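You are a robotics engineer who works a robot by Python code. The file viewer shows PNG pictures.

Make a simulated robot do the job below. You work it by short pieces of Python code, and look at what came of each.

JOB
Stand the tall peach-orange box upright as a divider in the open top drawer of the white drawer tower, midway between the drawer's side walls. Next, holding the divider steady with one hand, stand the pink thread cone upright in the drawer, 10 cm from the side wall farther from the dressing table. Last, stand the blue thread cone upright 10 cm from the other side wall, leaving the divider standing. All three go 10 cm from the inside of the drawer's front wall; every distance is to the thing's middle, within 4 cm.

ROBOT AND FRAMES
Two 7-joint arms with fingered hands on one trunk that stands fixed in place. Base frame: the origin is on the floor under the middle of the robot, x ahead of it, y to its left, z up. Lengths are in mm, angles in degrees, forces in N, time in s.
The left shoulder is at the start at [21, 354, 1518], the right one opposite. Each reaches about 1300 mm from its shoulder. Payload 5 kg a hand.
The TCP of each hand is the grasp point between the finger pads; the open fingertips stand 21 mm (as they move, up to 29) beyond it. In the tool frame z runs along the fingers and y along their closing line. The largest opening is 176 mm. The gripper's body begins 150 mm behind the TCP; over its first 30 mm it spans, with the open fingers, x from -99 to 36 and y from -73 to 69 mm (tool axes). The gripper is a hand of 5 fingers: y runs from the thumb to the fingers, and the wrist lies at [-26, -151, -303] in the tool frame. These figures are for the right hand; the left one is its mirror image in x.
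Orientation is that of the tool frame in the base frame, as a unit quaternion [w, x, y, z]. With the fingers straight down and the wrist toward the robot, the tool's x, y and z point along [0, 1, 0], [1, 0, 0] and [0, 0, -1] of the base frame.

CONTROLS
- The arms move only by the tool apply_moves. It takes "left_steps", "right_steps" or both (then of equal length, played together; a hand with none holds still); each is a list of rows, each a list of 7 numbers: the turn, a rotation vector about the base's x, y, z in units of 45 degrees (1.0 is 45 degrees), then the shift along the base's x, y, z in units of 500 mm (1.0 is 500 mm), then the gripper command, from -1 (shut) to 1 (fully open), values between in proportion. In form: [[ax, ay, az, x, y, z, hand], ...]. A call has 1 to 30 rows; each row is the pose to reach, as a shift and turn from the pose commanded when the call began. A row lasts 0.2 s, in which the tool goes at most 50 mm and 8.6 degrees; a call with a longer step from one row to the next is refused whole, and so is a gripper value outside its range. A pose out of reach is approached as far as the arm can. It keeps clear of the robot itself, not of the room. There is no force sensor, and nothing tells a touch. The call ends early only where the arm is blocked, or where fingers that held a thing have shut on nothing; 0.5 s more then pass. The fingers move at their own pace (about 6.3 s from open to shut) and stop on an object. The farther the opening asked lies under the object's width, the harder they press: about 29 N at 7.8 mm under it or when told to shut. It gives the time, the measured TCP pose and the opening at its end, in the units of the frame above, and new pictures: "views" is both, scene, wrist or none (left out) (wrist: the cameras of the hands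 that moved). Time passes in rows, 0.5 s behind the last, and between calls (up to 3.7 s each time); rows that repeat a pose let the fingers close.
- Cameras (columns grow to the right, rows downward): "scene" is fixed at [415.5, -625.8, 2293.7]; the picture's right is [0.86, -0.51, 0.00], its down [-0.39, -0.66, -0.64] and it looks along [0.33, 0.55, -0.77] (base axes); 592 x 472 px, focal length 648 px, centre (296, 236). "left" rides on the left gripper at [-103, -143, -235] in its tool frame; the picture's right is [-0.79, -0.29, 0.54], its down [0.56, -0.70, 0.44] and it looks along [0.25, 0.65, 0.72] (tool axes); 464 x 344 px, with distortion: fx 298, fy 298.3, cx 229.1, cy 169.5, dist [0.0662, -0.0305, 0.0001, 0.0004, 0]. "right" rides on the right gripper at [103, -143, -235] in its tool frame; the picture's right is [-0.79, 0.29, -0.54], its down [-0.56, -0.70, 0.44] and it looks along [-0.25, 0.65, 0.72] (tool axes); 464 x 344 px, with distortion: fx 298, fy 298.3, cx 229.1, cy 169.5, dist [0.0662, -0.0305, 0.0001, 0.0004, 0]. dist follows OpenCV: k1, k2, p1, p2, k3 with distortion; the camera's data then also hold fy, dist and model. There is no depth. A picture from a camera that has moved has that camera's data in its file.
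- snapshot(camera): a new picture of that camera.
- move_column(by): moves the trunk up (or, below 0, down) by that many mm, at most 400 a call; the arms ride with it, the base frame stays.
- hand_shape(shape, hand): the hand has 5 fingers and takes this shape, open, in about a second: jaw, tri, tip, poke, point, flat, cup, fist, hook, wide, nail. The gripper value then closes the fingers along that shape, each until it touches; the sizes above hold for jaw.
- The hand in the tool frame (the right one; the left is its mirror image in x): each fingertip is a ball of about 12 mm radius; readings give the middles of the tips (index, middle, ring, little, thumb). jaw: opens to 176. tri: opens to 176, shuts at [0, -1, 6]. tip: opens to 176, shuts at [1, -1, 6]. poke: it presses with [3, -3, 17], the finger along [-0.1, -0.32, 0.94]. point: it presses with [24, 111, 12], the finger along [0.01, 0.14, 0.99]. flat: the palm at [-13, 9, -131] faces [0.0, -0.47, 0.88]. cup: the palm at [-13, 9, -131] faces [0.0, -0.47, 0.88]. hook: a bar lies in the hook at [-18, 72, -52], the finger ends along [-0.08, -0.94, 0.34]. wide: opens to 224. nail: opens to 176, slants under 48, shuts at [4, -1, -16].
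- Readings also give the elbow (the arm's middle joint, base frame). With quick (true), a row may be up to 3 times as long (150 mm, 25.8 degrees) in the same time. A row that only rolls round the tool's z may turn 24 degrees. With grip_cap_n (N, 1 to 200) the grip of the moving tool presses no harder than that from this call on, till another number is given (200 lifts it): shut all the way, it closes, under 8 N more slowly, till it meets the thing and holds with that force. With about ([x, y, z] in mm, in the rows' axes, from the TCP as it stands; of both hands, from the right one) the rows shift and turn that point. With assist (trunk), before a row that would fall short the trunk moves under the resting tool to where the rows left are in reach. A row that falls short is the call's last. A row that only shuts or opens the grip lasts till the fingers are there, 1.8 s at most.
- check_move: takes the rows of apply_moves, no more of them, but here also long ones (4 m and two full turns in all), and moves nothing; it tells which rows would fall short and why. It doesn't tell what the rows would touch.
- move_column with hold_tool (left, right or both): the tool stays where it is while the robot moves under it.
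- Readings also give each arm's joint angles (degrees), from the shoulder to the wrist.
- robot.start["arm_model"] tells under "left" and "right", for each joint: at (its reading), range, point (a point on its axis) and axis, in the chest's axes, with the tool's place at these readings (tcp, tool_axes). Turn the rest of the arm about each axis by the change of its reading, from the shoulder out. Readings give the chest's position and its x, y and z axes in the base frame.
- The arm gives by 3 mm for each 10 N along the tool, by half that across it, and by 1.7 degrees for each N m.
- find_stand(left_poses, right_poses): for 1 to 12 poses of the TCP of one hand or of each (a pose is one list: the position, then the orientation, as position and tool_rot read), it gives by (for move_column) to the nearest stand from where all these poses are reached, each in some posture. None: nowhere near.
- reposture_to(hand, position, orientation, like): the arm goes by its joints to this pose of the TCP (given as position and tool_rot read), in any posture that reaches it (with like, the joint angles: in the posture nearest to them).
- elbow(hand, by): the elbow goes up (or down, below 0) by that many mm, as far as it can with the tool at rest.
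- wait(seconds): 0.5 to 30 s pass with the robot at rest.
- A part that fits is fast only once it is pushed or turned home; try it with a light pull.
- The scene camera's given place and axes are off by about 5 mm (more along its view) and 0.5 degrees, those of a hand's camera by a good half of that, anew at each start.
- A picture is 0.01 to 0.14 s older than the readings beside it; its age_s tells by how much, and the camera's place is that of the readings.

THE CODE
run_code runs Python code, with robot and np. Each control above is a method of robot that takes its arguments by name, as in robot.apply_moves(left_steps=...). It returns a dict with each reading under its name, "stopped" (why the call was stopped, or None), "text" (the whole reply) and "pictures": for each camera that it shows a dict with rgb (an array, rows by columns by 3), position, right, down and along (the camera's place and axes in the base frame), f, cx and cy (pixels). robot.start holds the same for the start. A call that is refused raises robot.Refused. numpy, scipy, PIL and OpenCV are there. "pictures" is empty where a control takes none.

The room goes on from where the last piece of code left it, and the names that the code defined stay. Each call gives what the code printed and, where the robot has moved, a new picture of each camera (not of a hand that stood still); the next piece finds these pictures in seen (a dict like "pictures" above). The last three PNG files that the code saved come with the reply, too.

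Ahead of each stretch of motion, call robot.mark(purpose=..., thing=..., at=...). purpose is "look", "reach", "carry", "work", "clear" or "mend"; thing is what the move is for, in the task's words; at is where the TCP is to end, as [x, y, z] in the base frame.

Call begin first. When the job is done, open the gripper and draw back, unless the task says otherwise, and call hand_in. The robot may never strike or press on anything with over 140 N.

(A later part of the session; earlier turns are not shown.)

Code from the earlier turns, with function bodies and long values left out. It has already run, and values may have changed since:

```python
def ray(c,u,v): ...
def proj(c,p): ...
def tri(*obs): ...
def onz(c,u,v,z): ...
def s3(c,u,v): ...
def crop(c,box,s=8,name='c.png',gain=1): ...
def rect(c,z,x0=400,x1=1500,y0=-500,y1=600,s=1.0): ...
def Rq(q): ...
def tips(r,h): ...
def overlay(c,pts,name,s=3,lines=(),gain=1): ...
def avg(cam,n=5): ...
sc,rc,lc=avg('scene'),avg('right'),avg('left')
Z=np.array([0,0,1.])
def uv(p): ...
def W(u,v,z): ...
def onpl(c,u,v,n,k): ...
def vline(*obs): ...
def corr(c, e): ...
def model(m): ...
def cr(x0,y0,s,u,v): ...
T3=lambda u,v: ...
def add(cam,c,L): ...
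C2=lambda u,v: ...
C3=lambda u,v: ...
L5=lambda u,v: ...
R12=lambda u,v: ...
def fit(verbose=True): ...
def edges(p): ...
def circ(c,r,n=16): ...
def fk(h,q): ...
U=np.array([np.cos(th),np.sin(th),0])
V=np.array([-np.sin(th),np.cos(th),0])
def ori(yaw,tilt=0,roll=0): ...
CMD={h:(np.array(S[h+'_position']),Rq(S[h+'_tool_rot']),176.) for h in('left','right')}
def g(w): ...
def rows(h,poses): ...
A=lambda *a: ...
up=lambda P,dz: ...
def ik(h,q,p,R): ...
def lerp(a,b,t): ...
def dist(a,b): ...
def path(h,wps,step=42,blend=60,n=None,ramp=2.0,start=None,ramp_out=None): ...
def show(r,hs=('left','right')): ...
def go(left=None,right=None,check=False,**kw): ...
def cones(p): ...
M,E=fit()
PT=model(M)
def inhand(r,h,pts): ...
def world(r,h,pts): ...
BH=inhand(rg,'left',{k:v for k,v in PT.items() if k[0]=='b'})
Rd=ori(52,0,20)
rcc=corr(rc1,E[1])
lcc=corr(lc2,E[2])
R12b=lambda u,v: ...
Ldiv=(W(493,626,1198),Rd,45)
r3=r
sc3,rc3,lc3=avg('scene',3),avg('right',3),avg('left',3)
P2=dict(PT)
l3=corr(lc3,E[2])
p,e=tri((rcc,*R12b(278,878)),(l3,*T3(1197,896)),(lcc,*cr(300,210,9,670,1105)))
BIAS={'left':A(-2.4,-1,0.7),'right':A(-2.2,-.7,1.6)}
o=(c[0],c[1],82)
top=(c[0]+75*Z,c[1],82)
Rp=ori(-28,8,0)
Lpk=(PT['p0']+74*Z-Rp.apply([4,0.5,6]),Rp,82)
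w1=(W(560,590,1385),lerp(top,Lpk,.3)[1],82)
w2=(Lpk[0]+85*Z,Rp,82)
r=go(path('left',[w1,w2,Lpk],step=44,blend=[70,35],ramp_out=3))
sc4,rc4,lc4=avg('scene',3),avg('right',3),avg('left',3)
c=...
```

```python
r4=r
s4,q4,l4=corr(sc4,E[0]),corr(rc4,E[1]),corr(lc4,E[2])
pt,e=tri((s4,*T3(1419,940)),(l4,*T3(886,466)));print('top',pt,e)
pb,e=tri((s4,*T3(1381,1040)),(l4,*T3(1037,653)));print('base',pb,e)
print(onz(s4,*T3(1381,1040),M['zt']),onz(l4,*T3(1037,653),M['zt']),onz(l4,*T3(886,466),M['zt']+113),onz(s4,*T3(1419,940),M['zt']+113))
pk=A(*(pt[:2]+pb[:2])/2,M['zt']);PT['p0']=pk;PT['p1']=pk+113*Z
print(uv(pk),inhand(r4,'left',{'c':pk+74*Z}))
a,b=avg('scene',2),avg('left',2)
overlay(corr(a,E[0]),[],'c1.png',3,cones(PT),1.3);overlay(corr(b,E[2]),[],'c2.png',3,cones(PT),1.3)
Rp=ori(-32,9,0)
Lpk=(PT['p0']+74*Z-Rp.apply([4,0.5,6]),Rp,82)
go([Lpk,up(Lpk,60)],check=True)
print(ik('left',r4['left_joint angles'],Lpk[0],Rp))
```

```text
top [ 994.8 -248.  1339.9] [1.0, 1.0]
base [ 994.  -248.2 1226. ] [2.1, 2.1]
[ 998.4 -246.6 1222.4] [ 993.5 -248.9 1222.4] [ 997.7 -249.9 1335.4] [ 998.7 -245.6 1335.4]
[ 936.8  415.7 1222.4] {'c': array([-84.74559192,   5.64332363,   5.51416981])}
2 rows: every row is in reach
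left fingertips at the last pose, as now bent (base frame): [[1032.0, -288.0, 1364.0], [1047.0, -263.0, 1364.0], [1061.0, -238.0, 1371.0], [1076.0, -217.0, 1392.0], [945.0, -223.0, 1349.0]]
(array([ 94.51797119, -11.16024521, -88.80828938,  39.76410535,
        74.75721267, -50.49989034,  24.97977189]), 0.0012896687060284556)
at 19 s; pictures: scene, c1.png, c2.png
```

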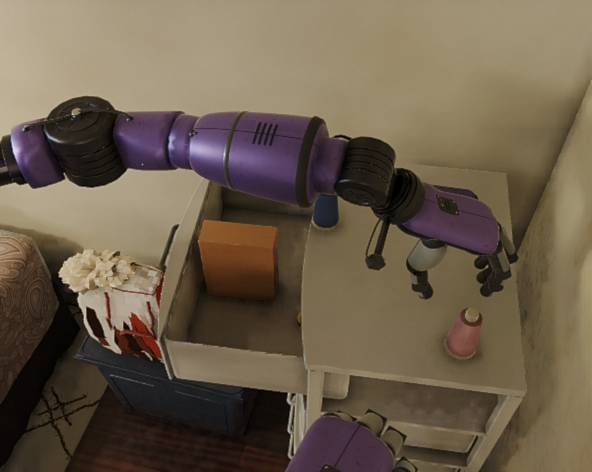

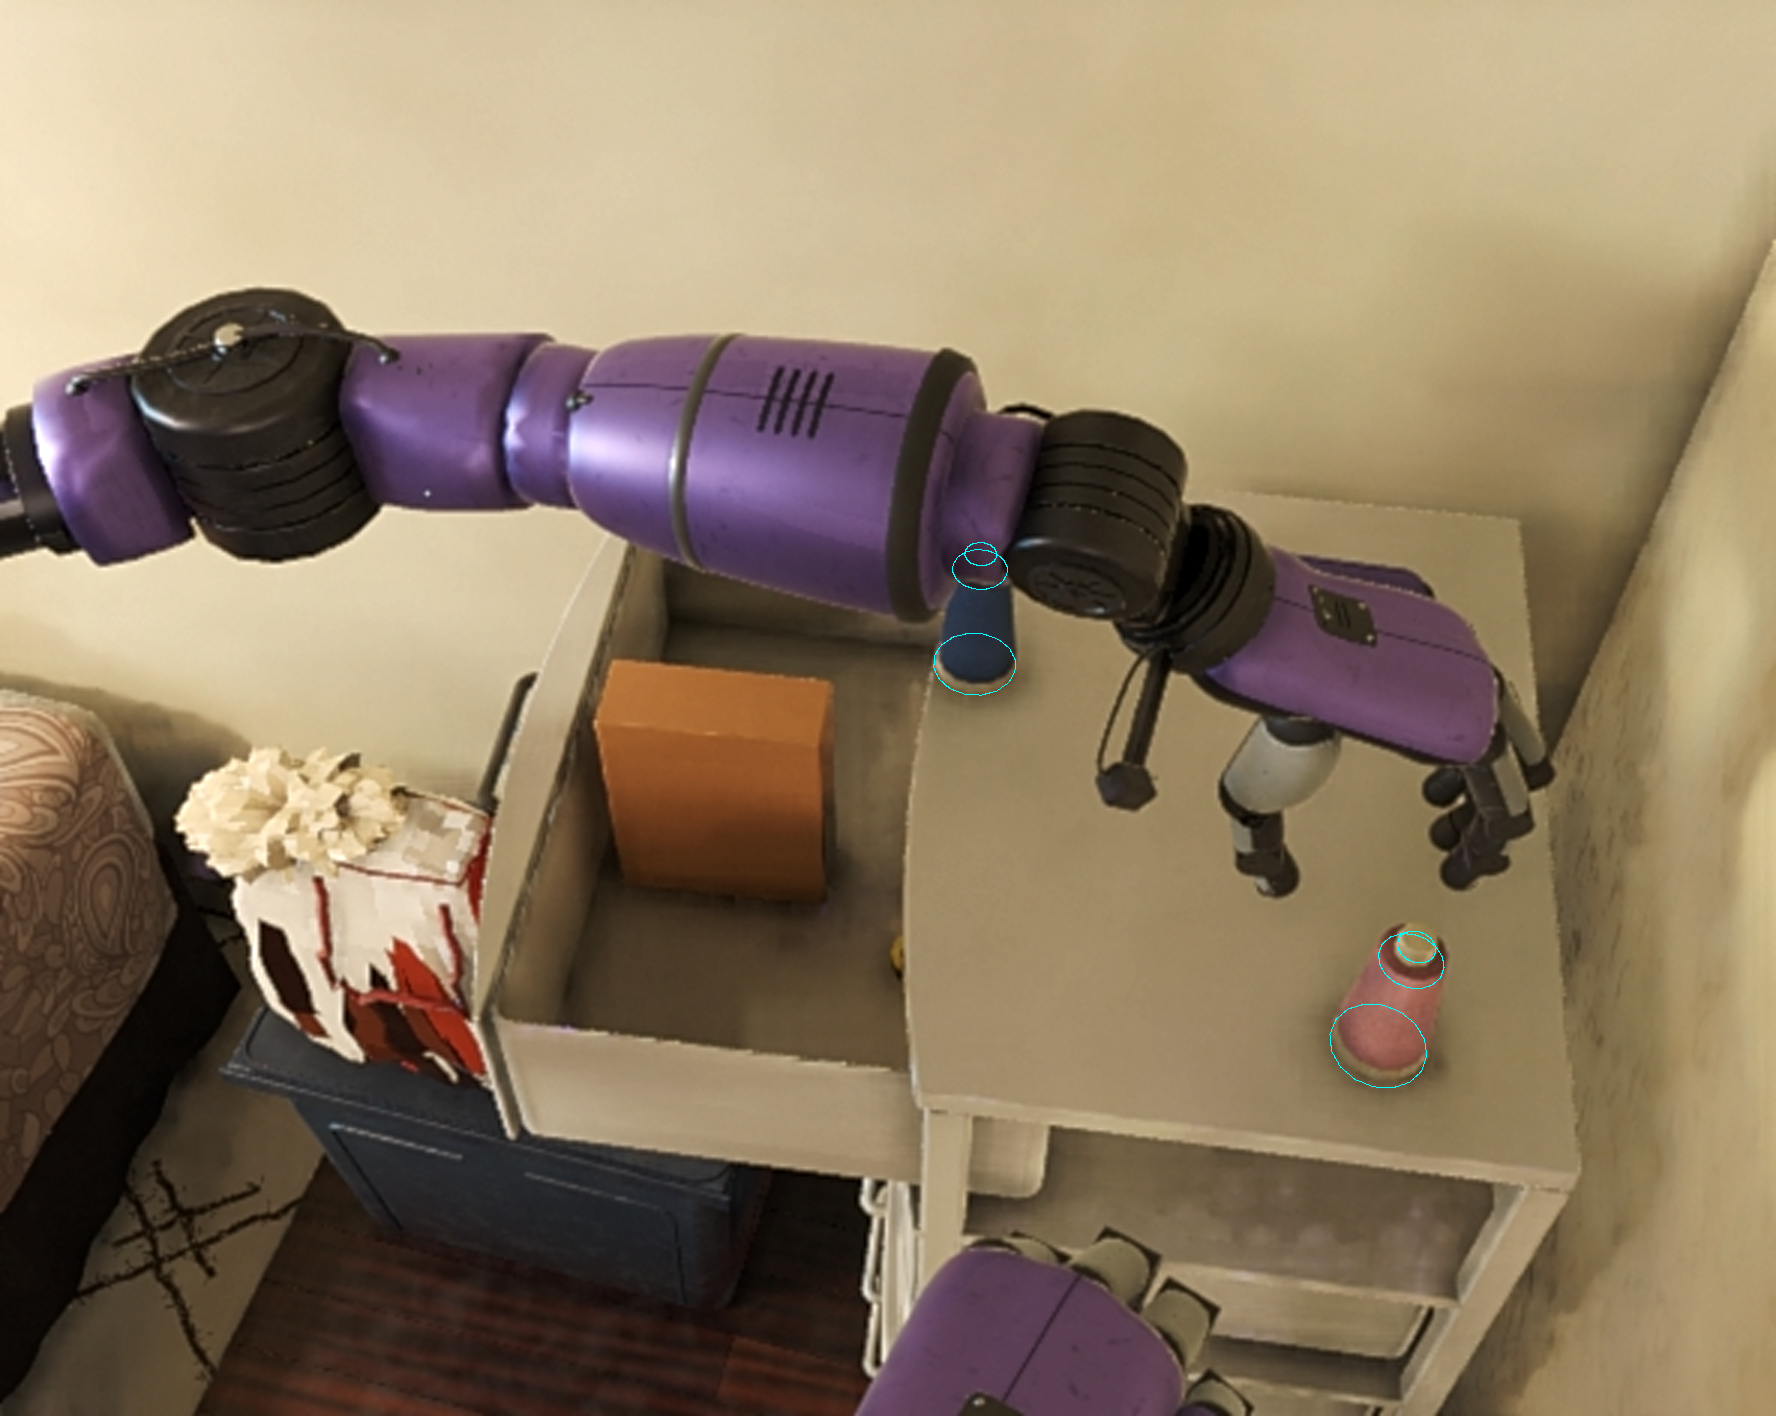

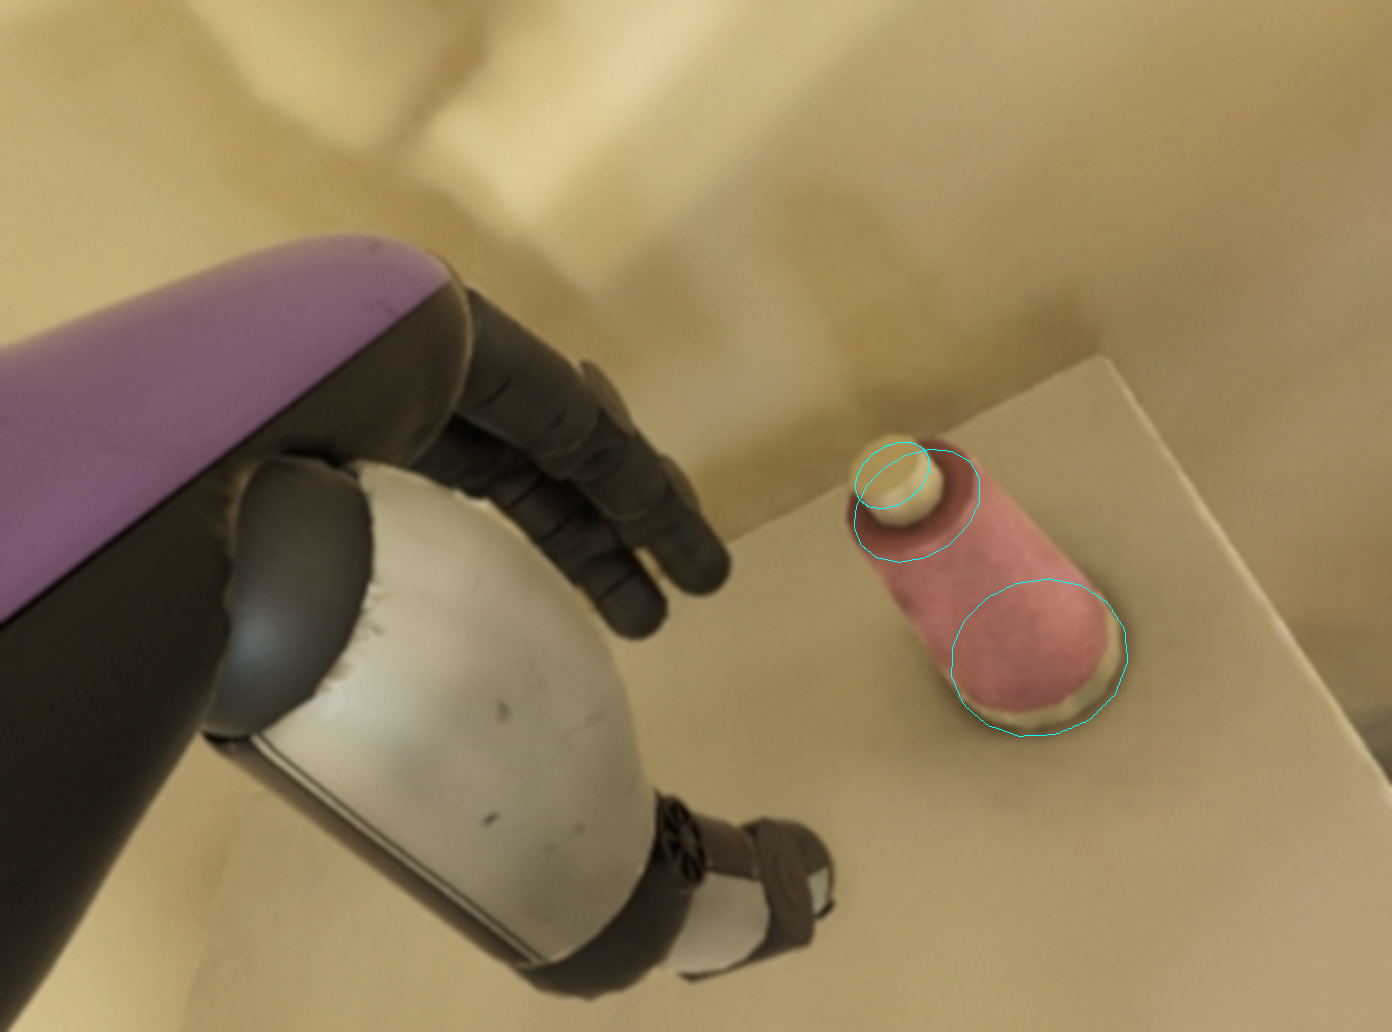

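```python
pk=A(997,-247.5,M['zt']);PT['p0']=pk;PT['p1']=pk+113*Z
Rp=ori(-31,8,0)
Lpk=(PT['p0']+74*Z-Rp.apply([4,0.5,6]),Rp,82)
robot.mark(purpose='mend',thing='pink thread cone',at=Lpk[0].round().tolist())
r=go(path('left',[Lpk],step=30))
for i,(k,n) in ((0,('scene','c1.png')),(2,('left','c3.png'))): overlay(corr(avg(k,2),E[i]),tips(r,'left'),n,3,cones(PT),1.3)
```

```text
t 20.6 stopped None chest [21.9, 0.5, 1518.0]
left [994.6, -249.0, 1302.8] err [0.8 1.2 0.6] [ 0.3  0.2 -0.1] w 80.0 q [94.5, -14.7, -86.8, 34.2, 73.9, -52.0, 23.0] elb [495.2, 191.9, 1556.2] 
  tips [[-9.6, 53.5, 7.9], [19.2, 54.5, 6.5], [47.9, 53.9, -0.4], [73.4, 58.2, -21.4], [-0.6, -54.8, 4.2]]
at 21 s; pictures: scene, left, c1.png, c3.png
```

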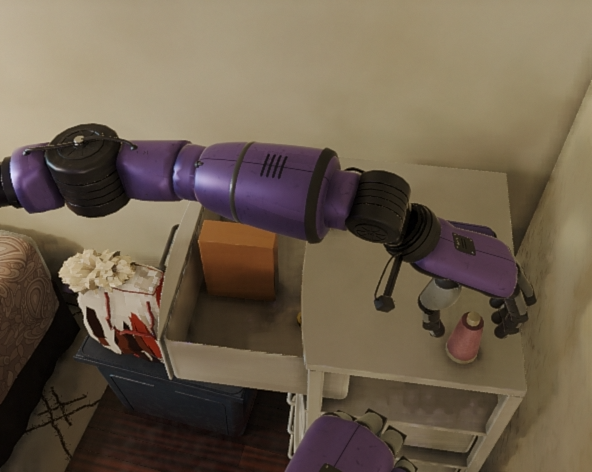

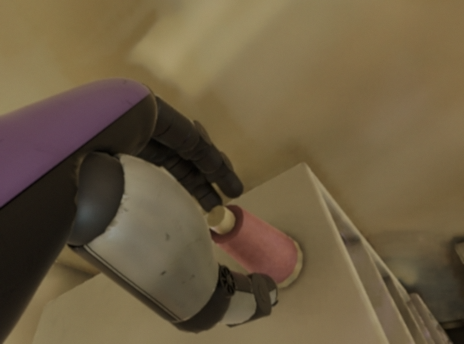

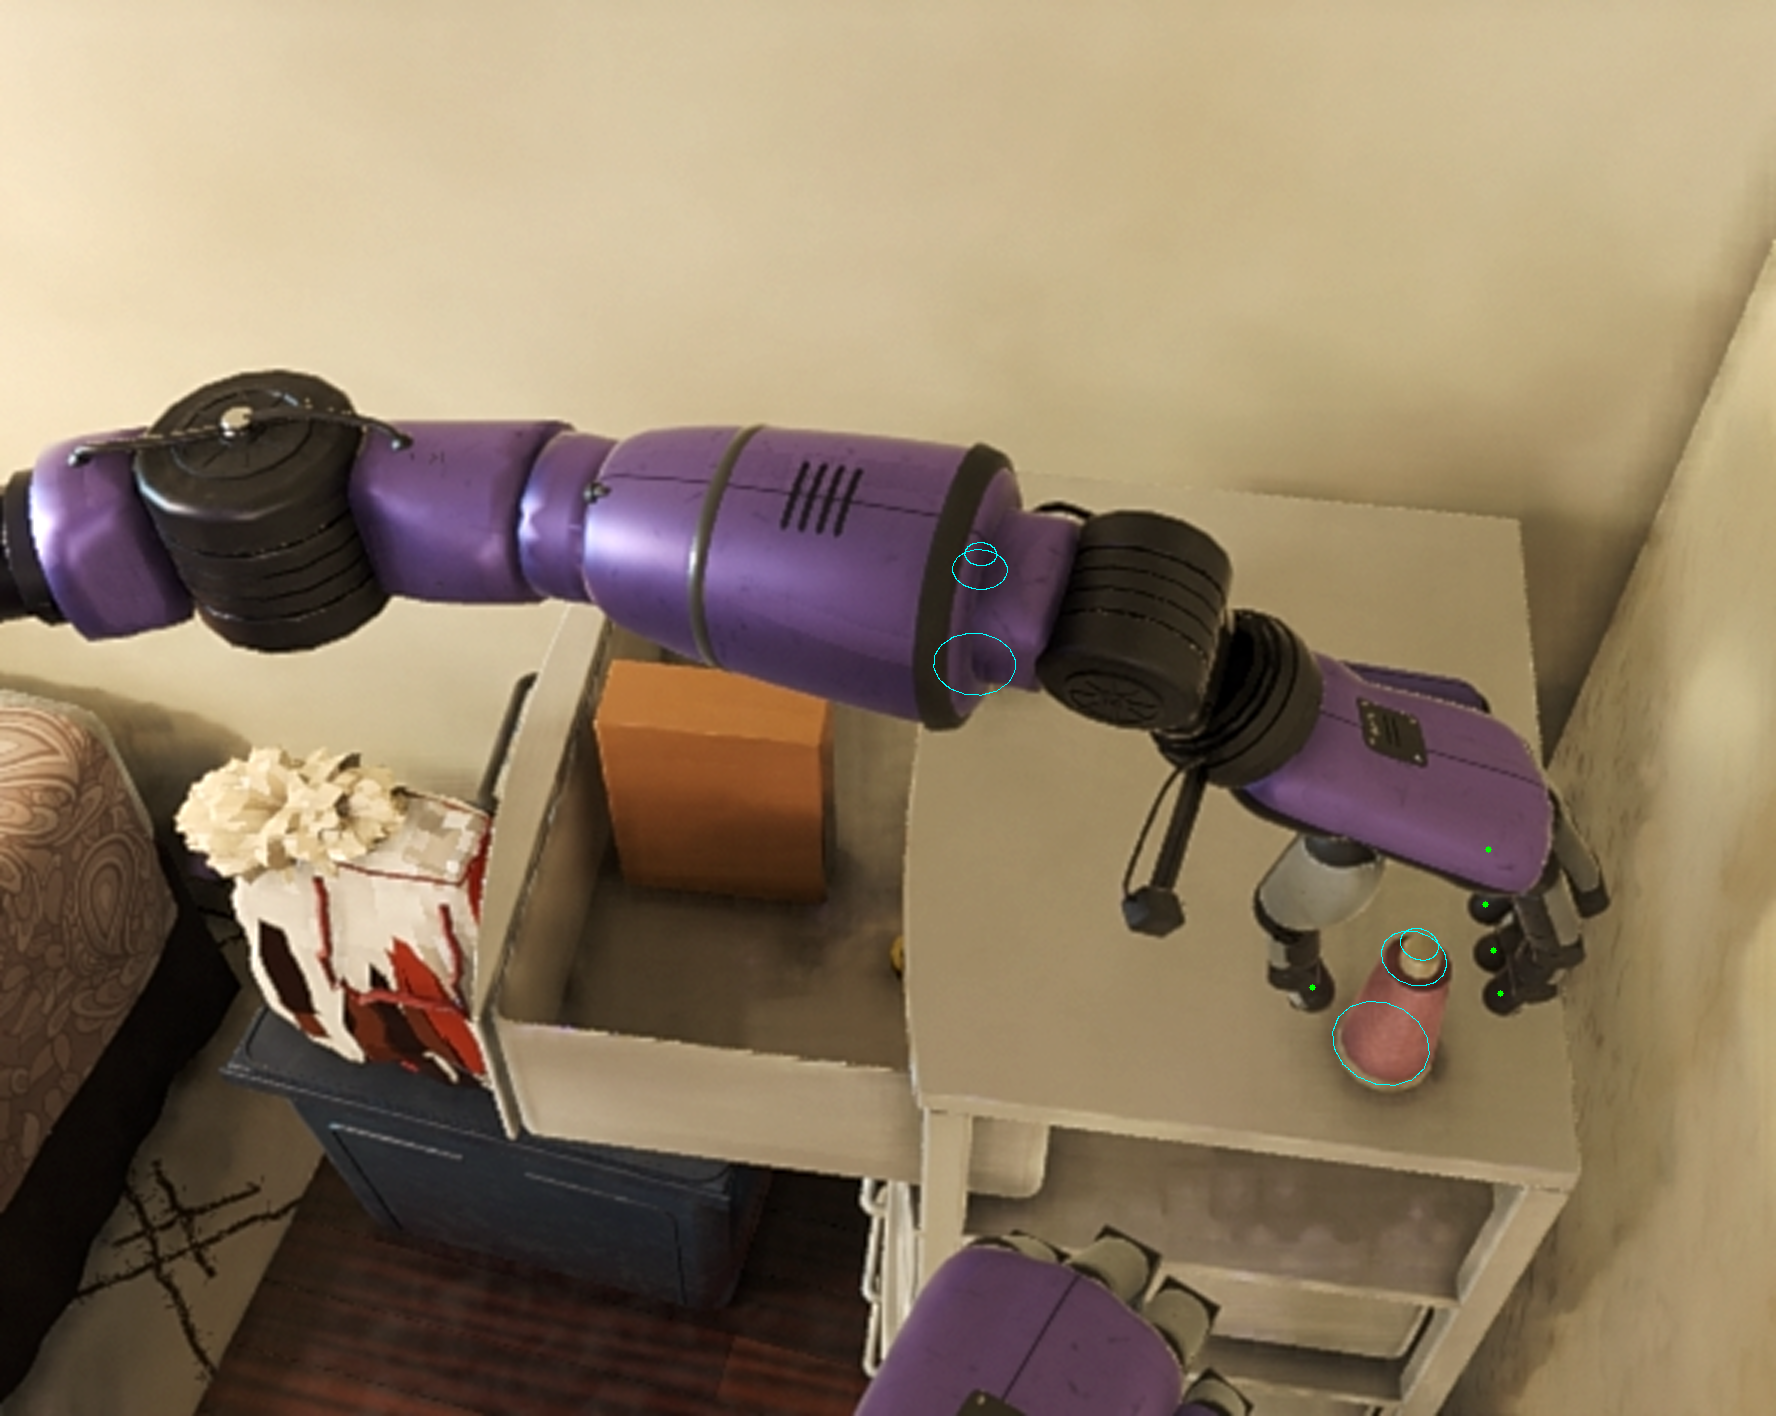

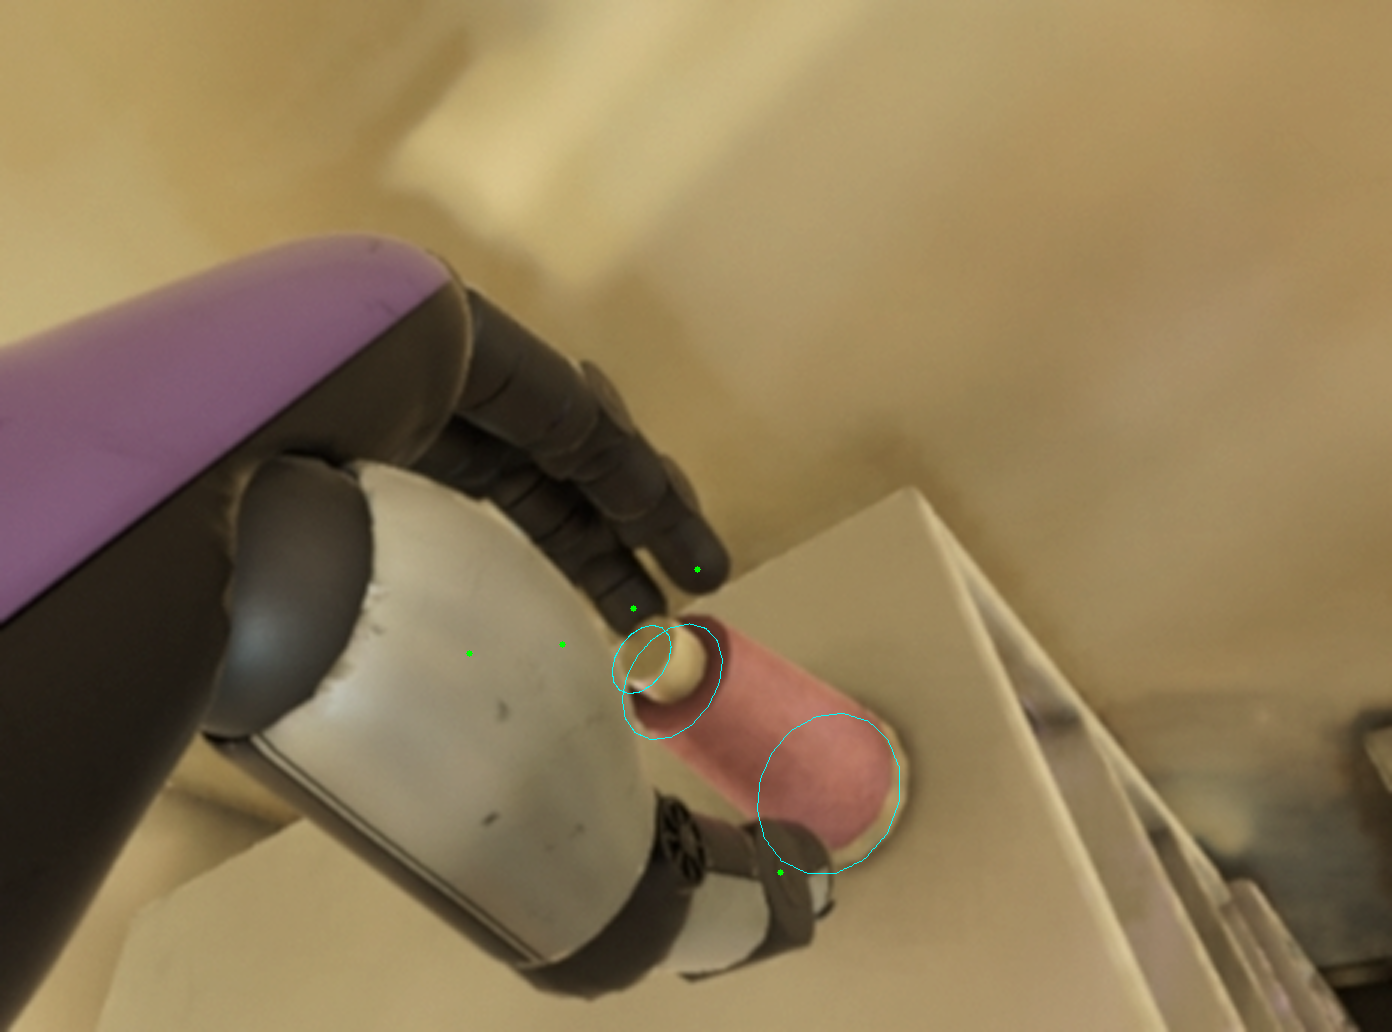

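```python
pk=A(996.3,-251.3,M['zt']);PT['p0']=pk;PT['p1']=pk+113*Z
Lpk=(PT['p0']+73*Z-Rp.apply([4,0.5,6]),Rp,70)
robot.mark(purpose='reach',thing='pink thread cone',at=Lpk[0].round().tolist())
r=go([Lpk,(Lpk[0],Rp,25)],grip_cap_n=12);r5=r
for i,(k,n) in ((0,('scene','c1.png')),(2,('left','c3.png'))): overlay(corr(avg(k,2),E[i]),tips(r,'left'),n,3,cones(PT),1.3)
```

```text
t 22.6 stopped None chest [21.8, 0.2, 1518.0]
left [992.4, -255.5, 1300.4] err [-0.7 -1.5 -0.8] [ 0.1  0.2 -0.2] w 39.3 q [94.4, -15.1, -86.6, 33.7, 74.0, -51.9, 22.8] elb [493.4, 187.0, 1555.7] 
  tips [[-10.3, 31.0, 7.3], [18.6, 30.8, 5.7], [47.8, 28.3, -0.1], [74.0, 31.1, -21.2], [-0.8, -30.5, 3.4]]
at 23 s; pictures: scene, left, c1.png, c3.png
```

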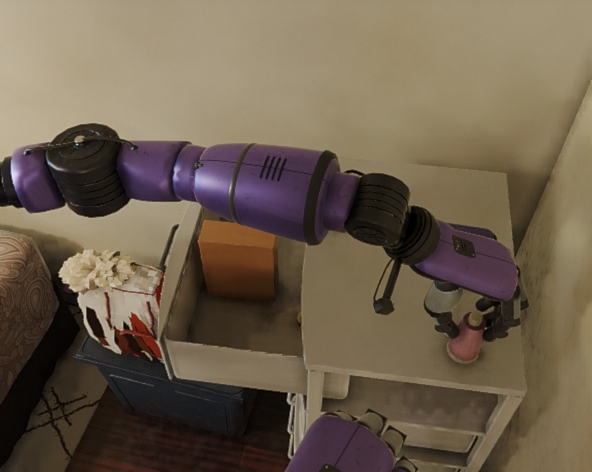

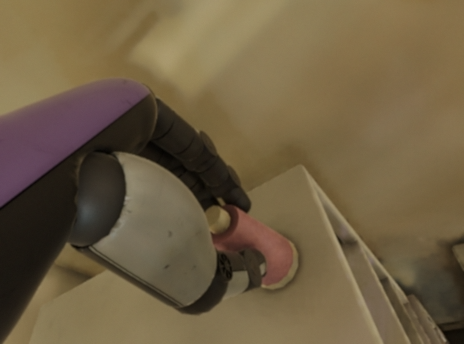

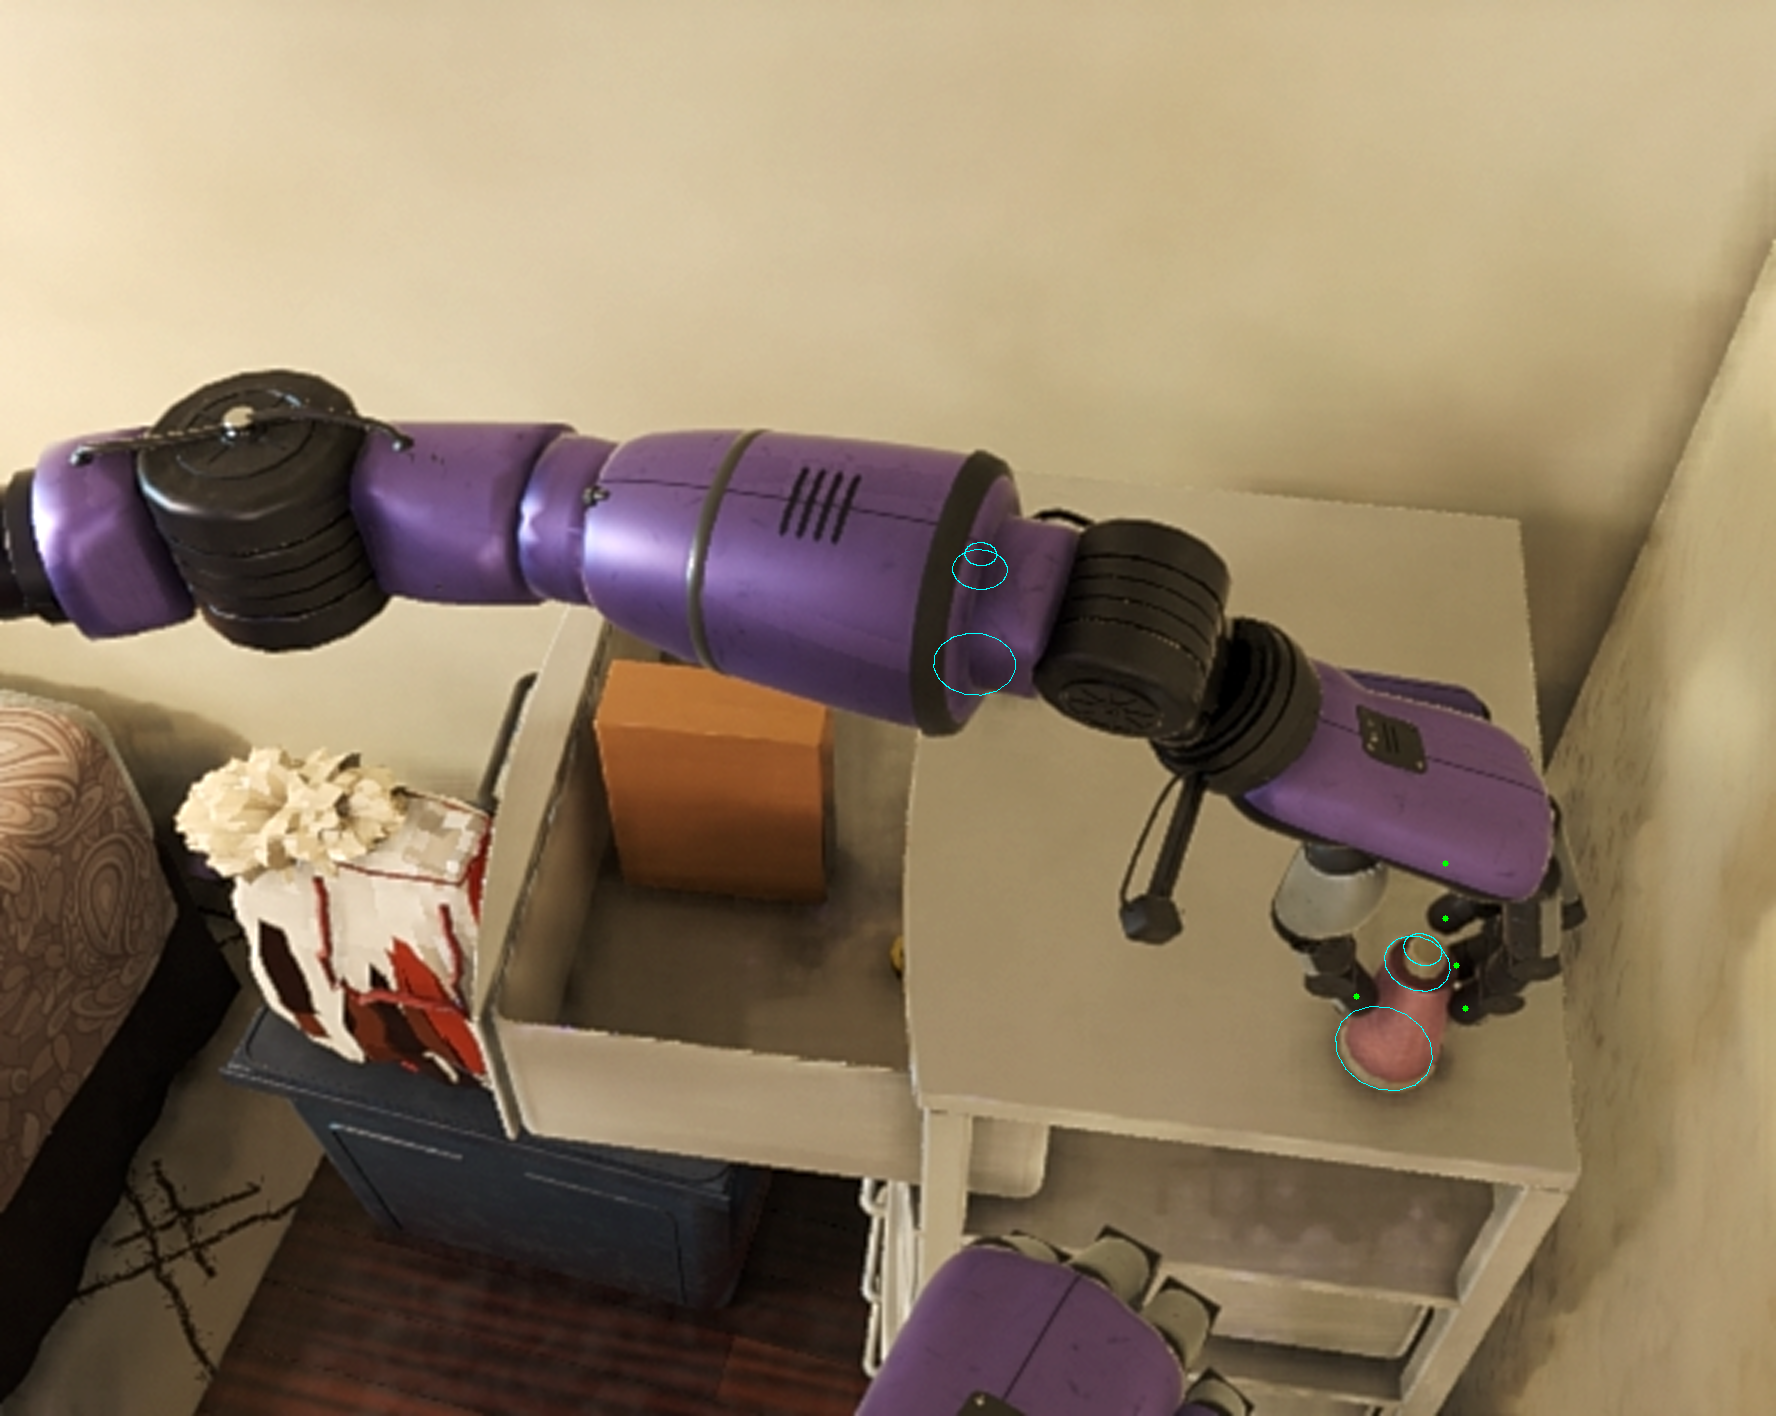

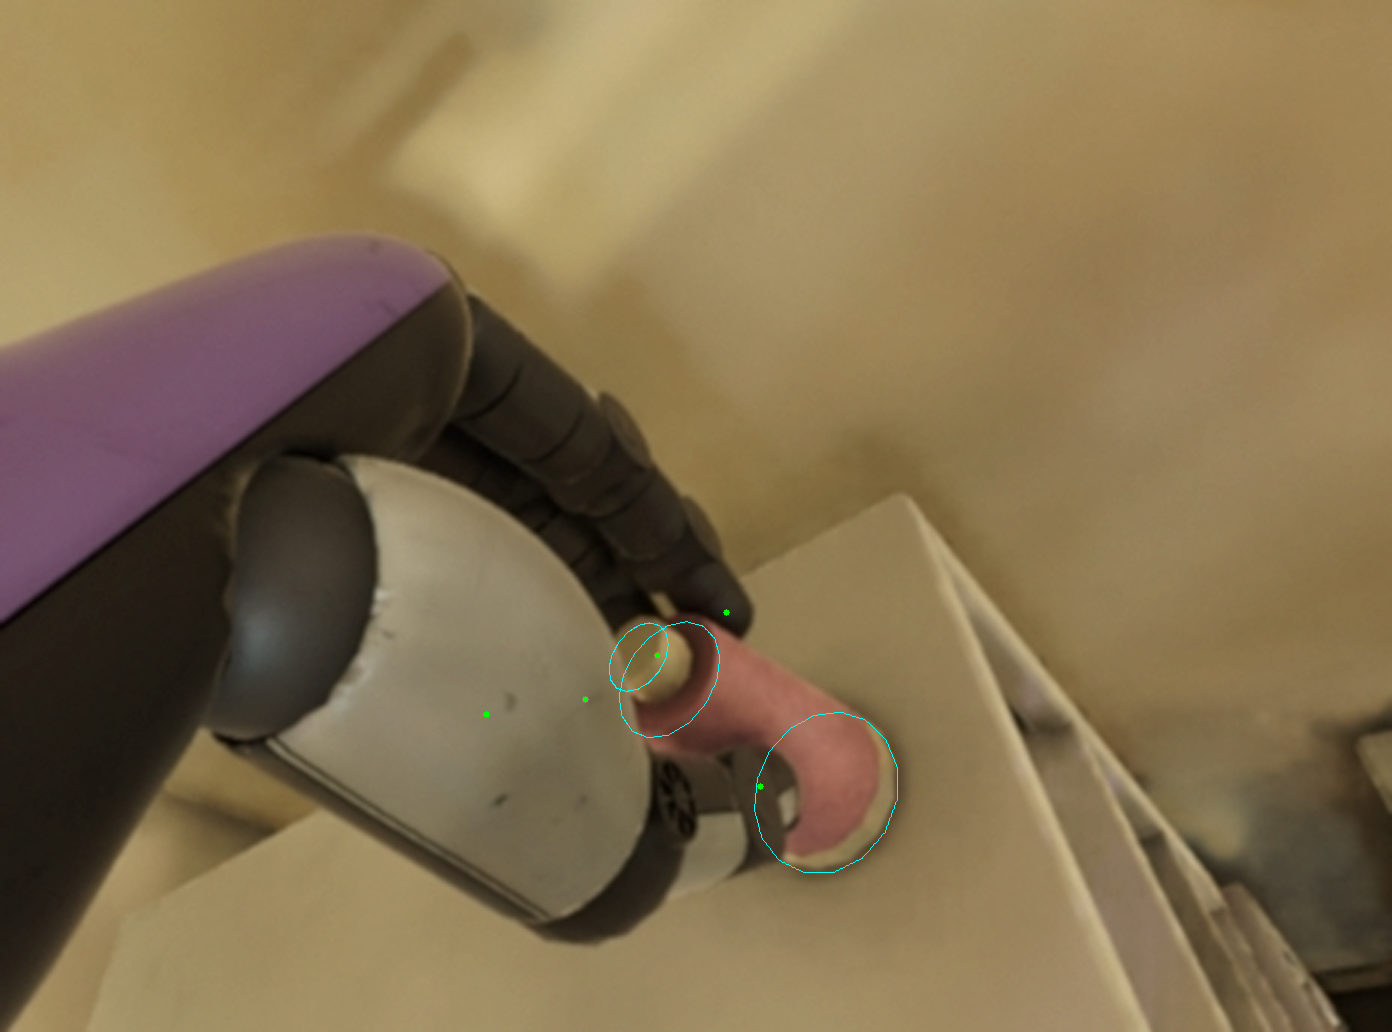

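```python
CH=inhand(r5,'left',{k:PT[k] for k in('p0','p1')});print(CH)
Rp2=ori(-34,8,0)
Lpl=(W(476,764,1039)-Rp2.apply(CH['p0']),Rp2,25);print(uv(Lpl[0]))
Lhov=(Lpl[0]+205*Z+10*V,Rp2,25)
c=CMD['left']
pl=path('left',[(c[0]+55*Z-15*U,c[1],25),(W(560,585,1385),Rp2,25),Lhov],step=42,blend=[30,90])
Rh=ori(52,12,0)
Rhold=(W(467,625,1189)-Rh.apply([0,-1,6]),Rh,88)
Rhov=up(Rhold,90)
pr=path('right',[(Rhov[0]-130*V+35*Z,Rh,90),Rhov],step=44,blend=60)
lag=10
pr=[CMD['right']]*lag+pr
print(len(pl),len(pr))
HS=[((0,-45,0),16),((0,-62,-80),22),((10,-48,-130),32),((10,50,0),14),((-20,50,0),14),((-50,50,-5),14),((-75,50,-25),14),((15,72,-60),18),((-20,72,-60),18),((-80,68,-70),18),((15,50,-135),26),((-30,50,-135),26),((-78,45,-135),26),((-25,0,-175),60),((-25,-60,-220),60),((103,-143,-235),22),((110,-155,-255),25),((50,-120,-250),20)]
def spheres(h,P,q):
    m=A(-1,1,1) if h=='left' else A(1,1,1);pts=fk(h,q)[2]
    return [(P[0]+P[1].apply(A(*a)*m),b) for a,b in HS]+[(pts[3]+(pts[5]-pts[3])*t,80) for t in np.linspace(0,1,8)]
def gaps(pl,pr,r):
    ql,qr=r['left_joint angles'],r['right_joint angles'];out=[]
    for i in range(max(len(pl),len(pr))):
        a,b=pl[min(i,len(pl)-1)],pr[min(i,len(pr)-1)]
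        ql,_=ik('left',ql,a[0],a[1]);qr,_=ik('right',qr,b[0],b[1])
        out.append(round(min(np.linalg.norm(p-q)-s-t for p,s in spheres('left',a,ql) for q,t in spheres('right',b,qr))))
    return out
print(gaps(pl,pr,r5))
print(gaps([Lhov]*3+[lerp(Lhov,Lpl,t) for t in np.linspace(0,1,8)],[Rhov,up(Rhold,45),Rhold],r5))
go(pl,pr,check=True)
go([pl[10],Lhov,Lhov,Lhov,Lpl],[CMD['right'],CMD['right'],Rhov,Rhold,Rhold],check=True)
```

```text
{'p0': array([ 5.6485425 , -9.37362672, 77.4719357 ]), 'p1': array([  5.5958756 ,   5.87061556, -34.49506973])}
[ 474.9  758.3 1117. ]
18 27
[134, 139, 155, 177, 204, 234, 267, 301, 336, 373, 388, 388, 383, 381, 379, 377, 366, 337, 300, 264, 231, 194, 155, 120, 86, 58, 49]
[49, 51, 63, 63, 52, 49, 45, 40, 32, 25, 23]
27 rows: every row is in reach
left fingertips at the last pose, as now bent (base frame): [[867.0, 288.0, 1319.0], [884.0, 312.0, 1320.0], [897.0, 338.0, 1326.0], [911.0, 360.0, 1347.0], [821.0, 330.0, 1314.0]]
right fingertips at the last pose, as now bent (base frame): [[785.0, 263.0, 1291.0], [808.0, 245.0, 1291.0], [831.0, 227.0, 1298.0], [850.0, 210.0, 1320.0], [714.0, 156.0, 1266.0]]
5 rows: every row is in reach
left fingertips at the last pose, as now bent (base frame): [[861.0, 280.0, 1114.0], [877.0, 304.0, 1115.0], [890.0, 330.0, 1121.0], [905.0, 352.0, 1142.0], [815.0, 322.0, 1109.0]]
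right fingertips at the last pose, as now bent (base frame): [[785.0, 263.0, 1201.0], [808.0, 245.0, 1201.0], [831.0, 227.0, 1208.0], [850.0, 210.0, 1230.0], [714.0, 156.0, 1176.0]]
at 23 s; pictures: scene
```

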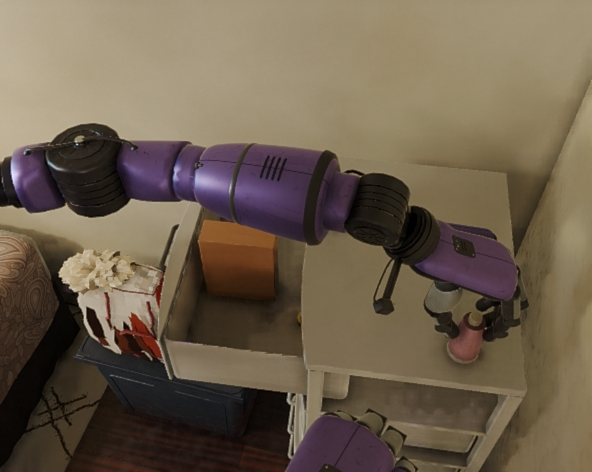

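```python
Rp2=ori(-38,8,0)
Lpl=(W(476,765,1039)-Rp2.apply(CH['p0']),Rp2,25)
Lhov=(Lpl[0]+205*Z+10*V,Rp2,25)
c=CMD['left']
pl=path('left',[(c[0]+55*Z-15*U,c[1],25),(W(560,585,1385),Rp2,25),Lhov],step=42,blend=[30,90])
pr=[CMD['right']]*6+path('right',[(Rhov[0]-130*V+35*Z,Rh,90),Rhov],step=44,blend=60)
gg=gaps(pl,pr,r5);print(gg);assert min(gg)>35
robot.mark(purpose='carry',thing='pink thread cone',at=Lhov[0].round().tolist())
r=go(pl,pr);r6=r
PT.update(world(r,'left',CH))
C6=[corr(avg(k,3),E[i]) for i,k in enumerate(('scene','right','left'))]
for c,n in zip(C6,('c1.png','c2.png','c3.png')): overlay(c,[],n,3,edges(P2)+cones(PT),1.3)
```

```text
[134, 139, 156, 180, 208, 240, 262, 266, 263, 263, 247, 237, 232, 231, 232, 231, 222, 197, 161, 123, 83, 55, 46]
t 27.9 stopped None chest [22.1, 0.5, 1518.4]
left [846.0, 315.3, 1319.9] err [-1.2  0.2 -2.1] [ 0.2  0.1 -0.2] w 36.3 q [94.2, 55.2, -85.0, 98.7, 87.8, -52.7, 7.1] elb [332.7, 741.1, 1547.0] 
  tips [[-10.9, 30.5, 7.0], [19.7, 31.6, 5.5], [47.7, 24.9, -0.6], [74.4, 29.4, -21.0], [-0.6, -32.3, 4.2]]
right [754.1, 205.8, 1284.3] err [ 1.7  0.2 -0.8] [ 0.2 -0.1 -0. ] w 89.2 q [79.0, 10.2, -72.0, 93.7, -124.9, 62.7, -149.4] elb [511.9, -409.1, 1431.6] 
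  tips [[10.1, 56.1, 7.0], [-18.7, 56.9, 6.8], [-47.8, 58.6, 0.2], [-73.6, 60.8, -20.7], [1.1, -57.9, 5.1]]
at 28 s; pictures: scene, right, left, c1.png, c2.png, c3.png
```

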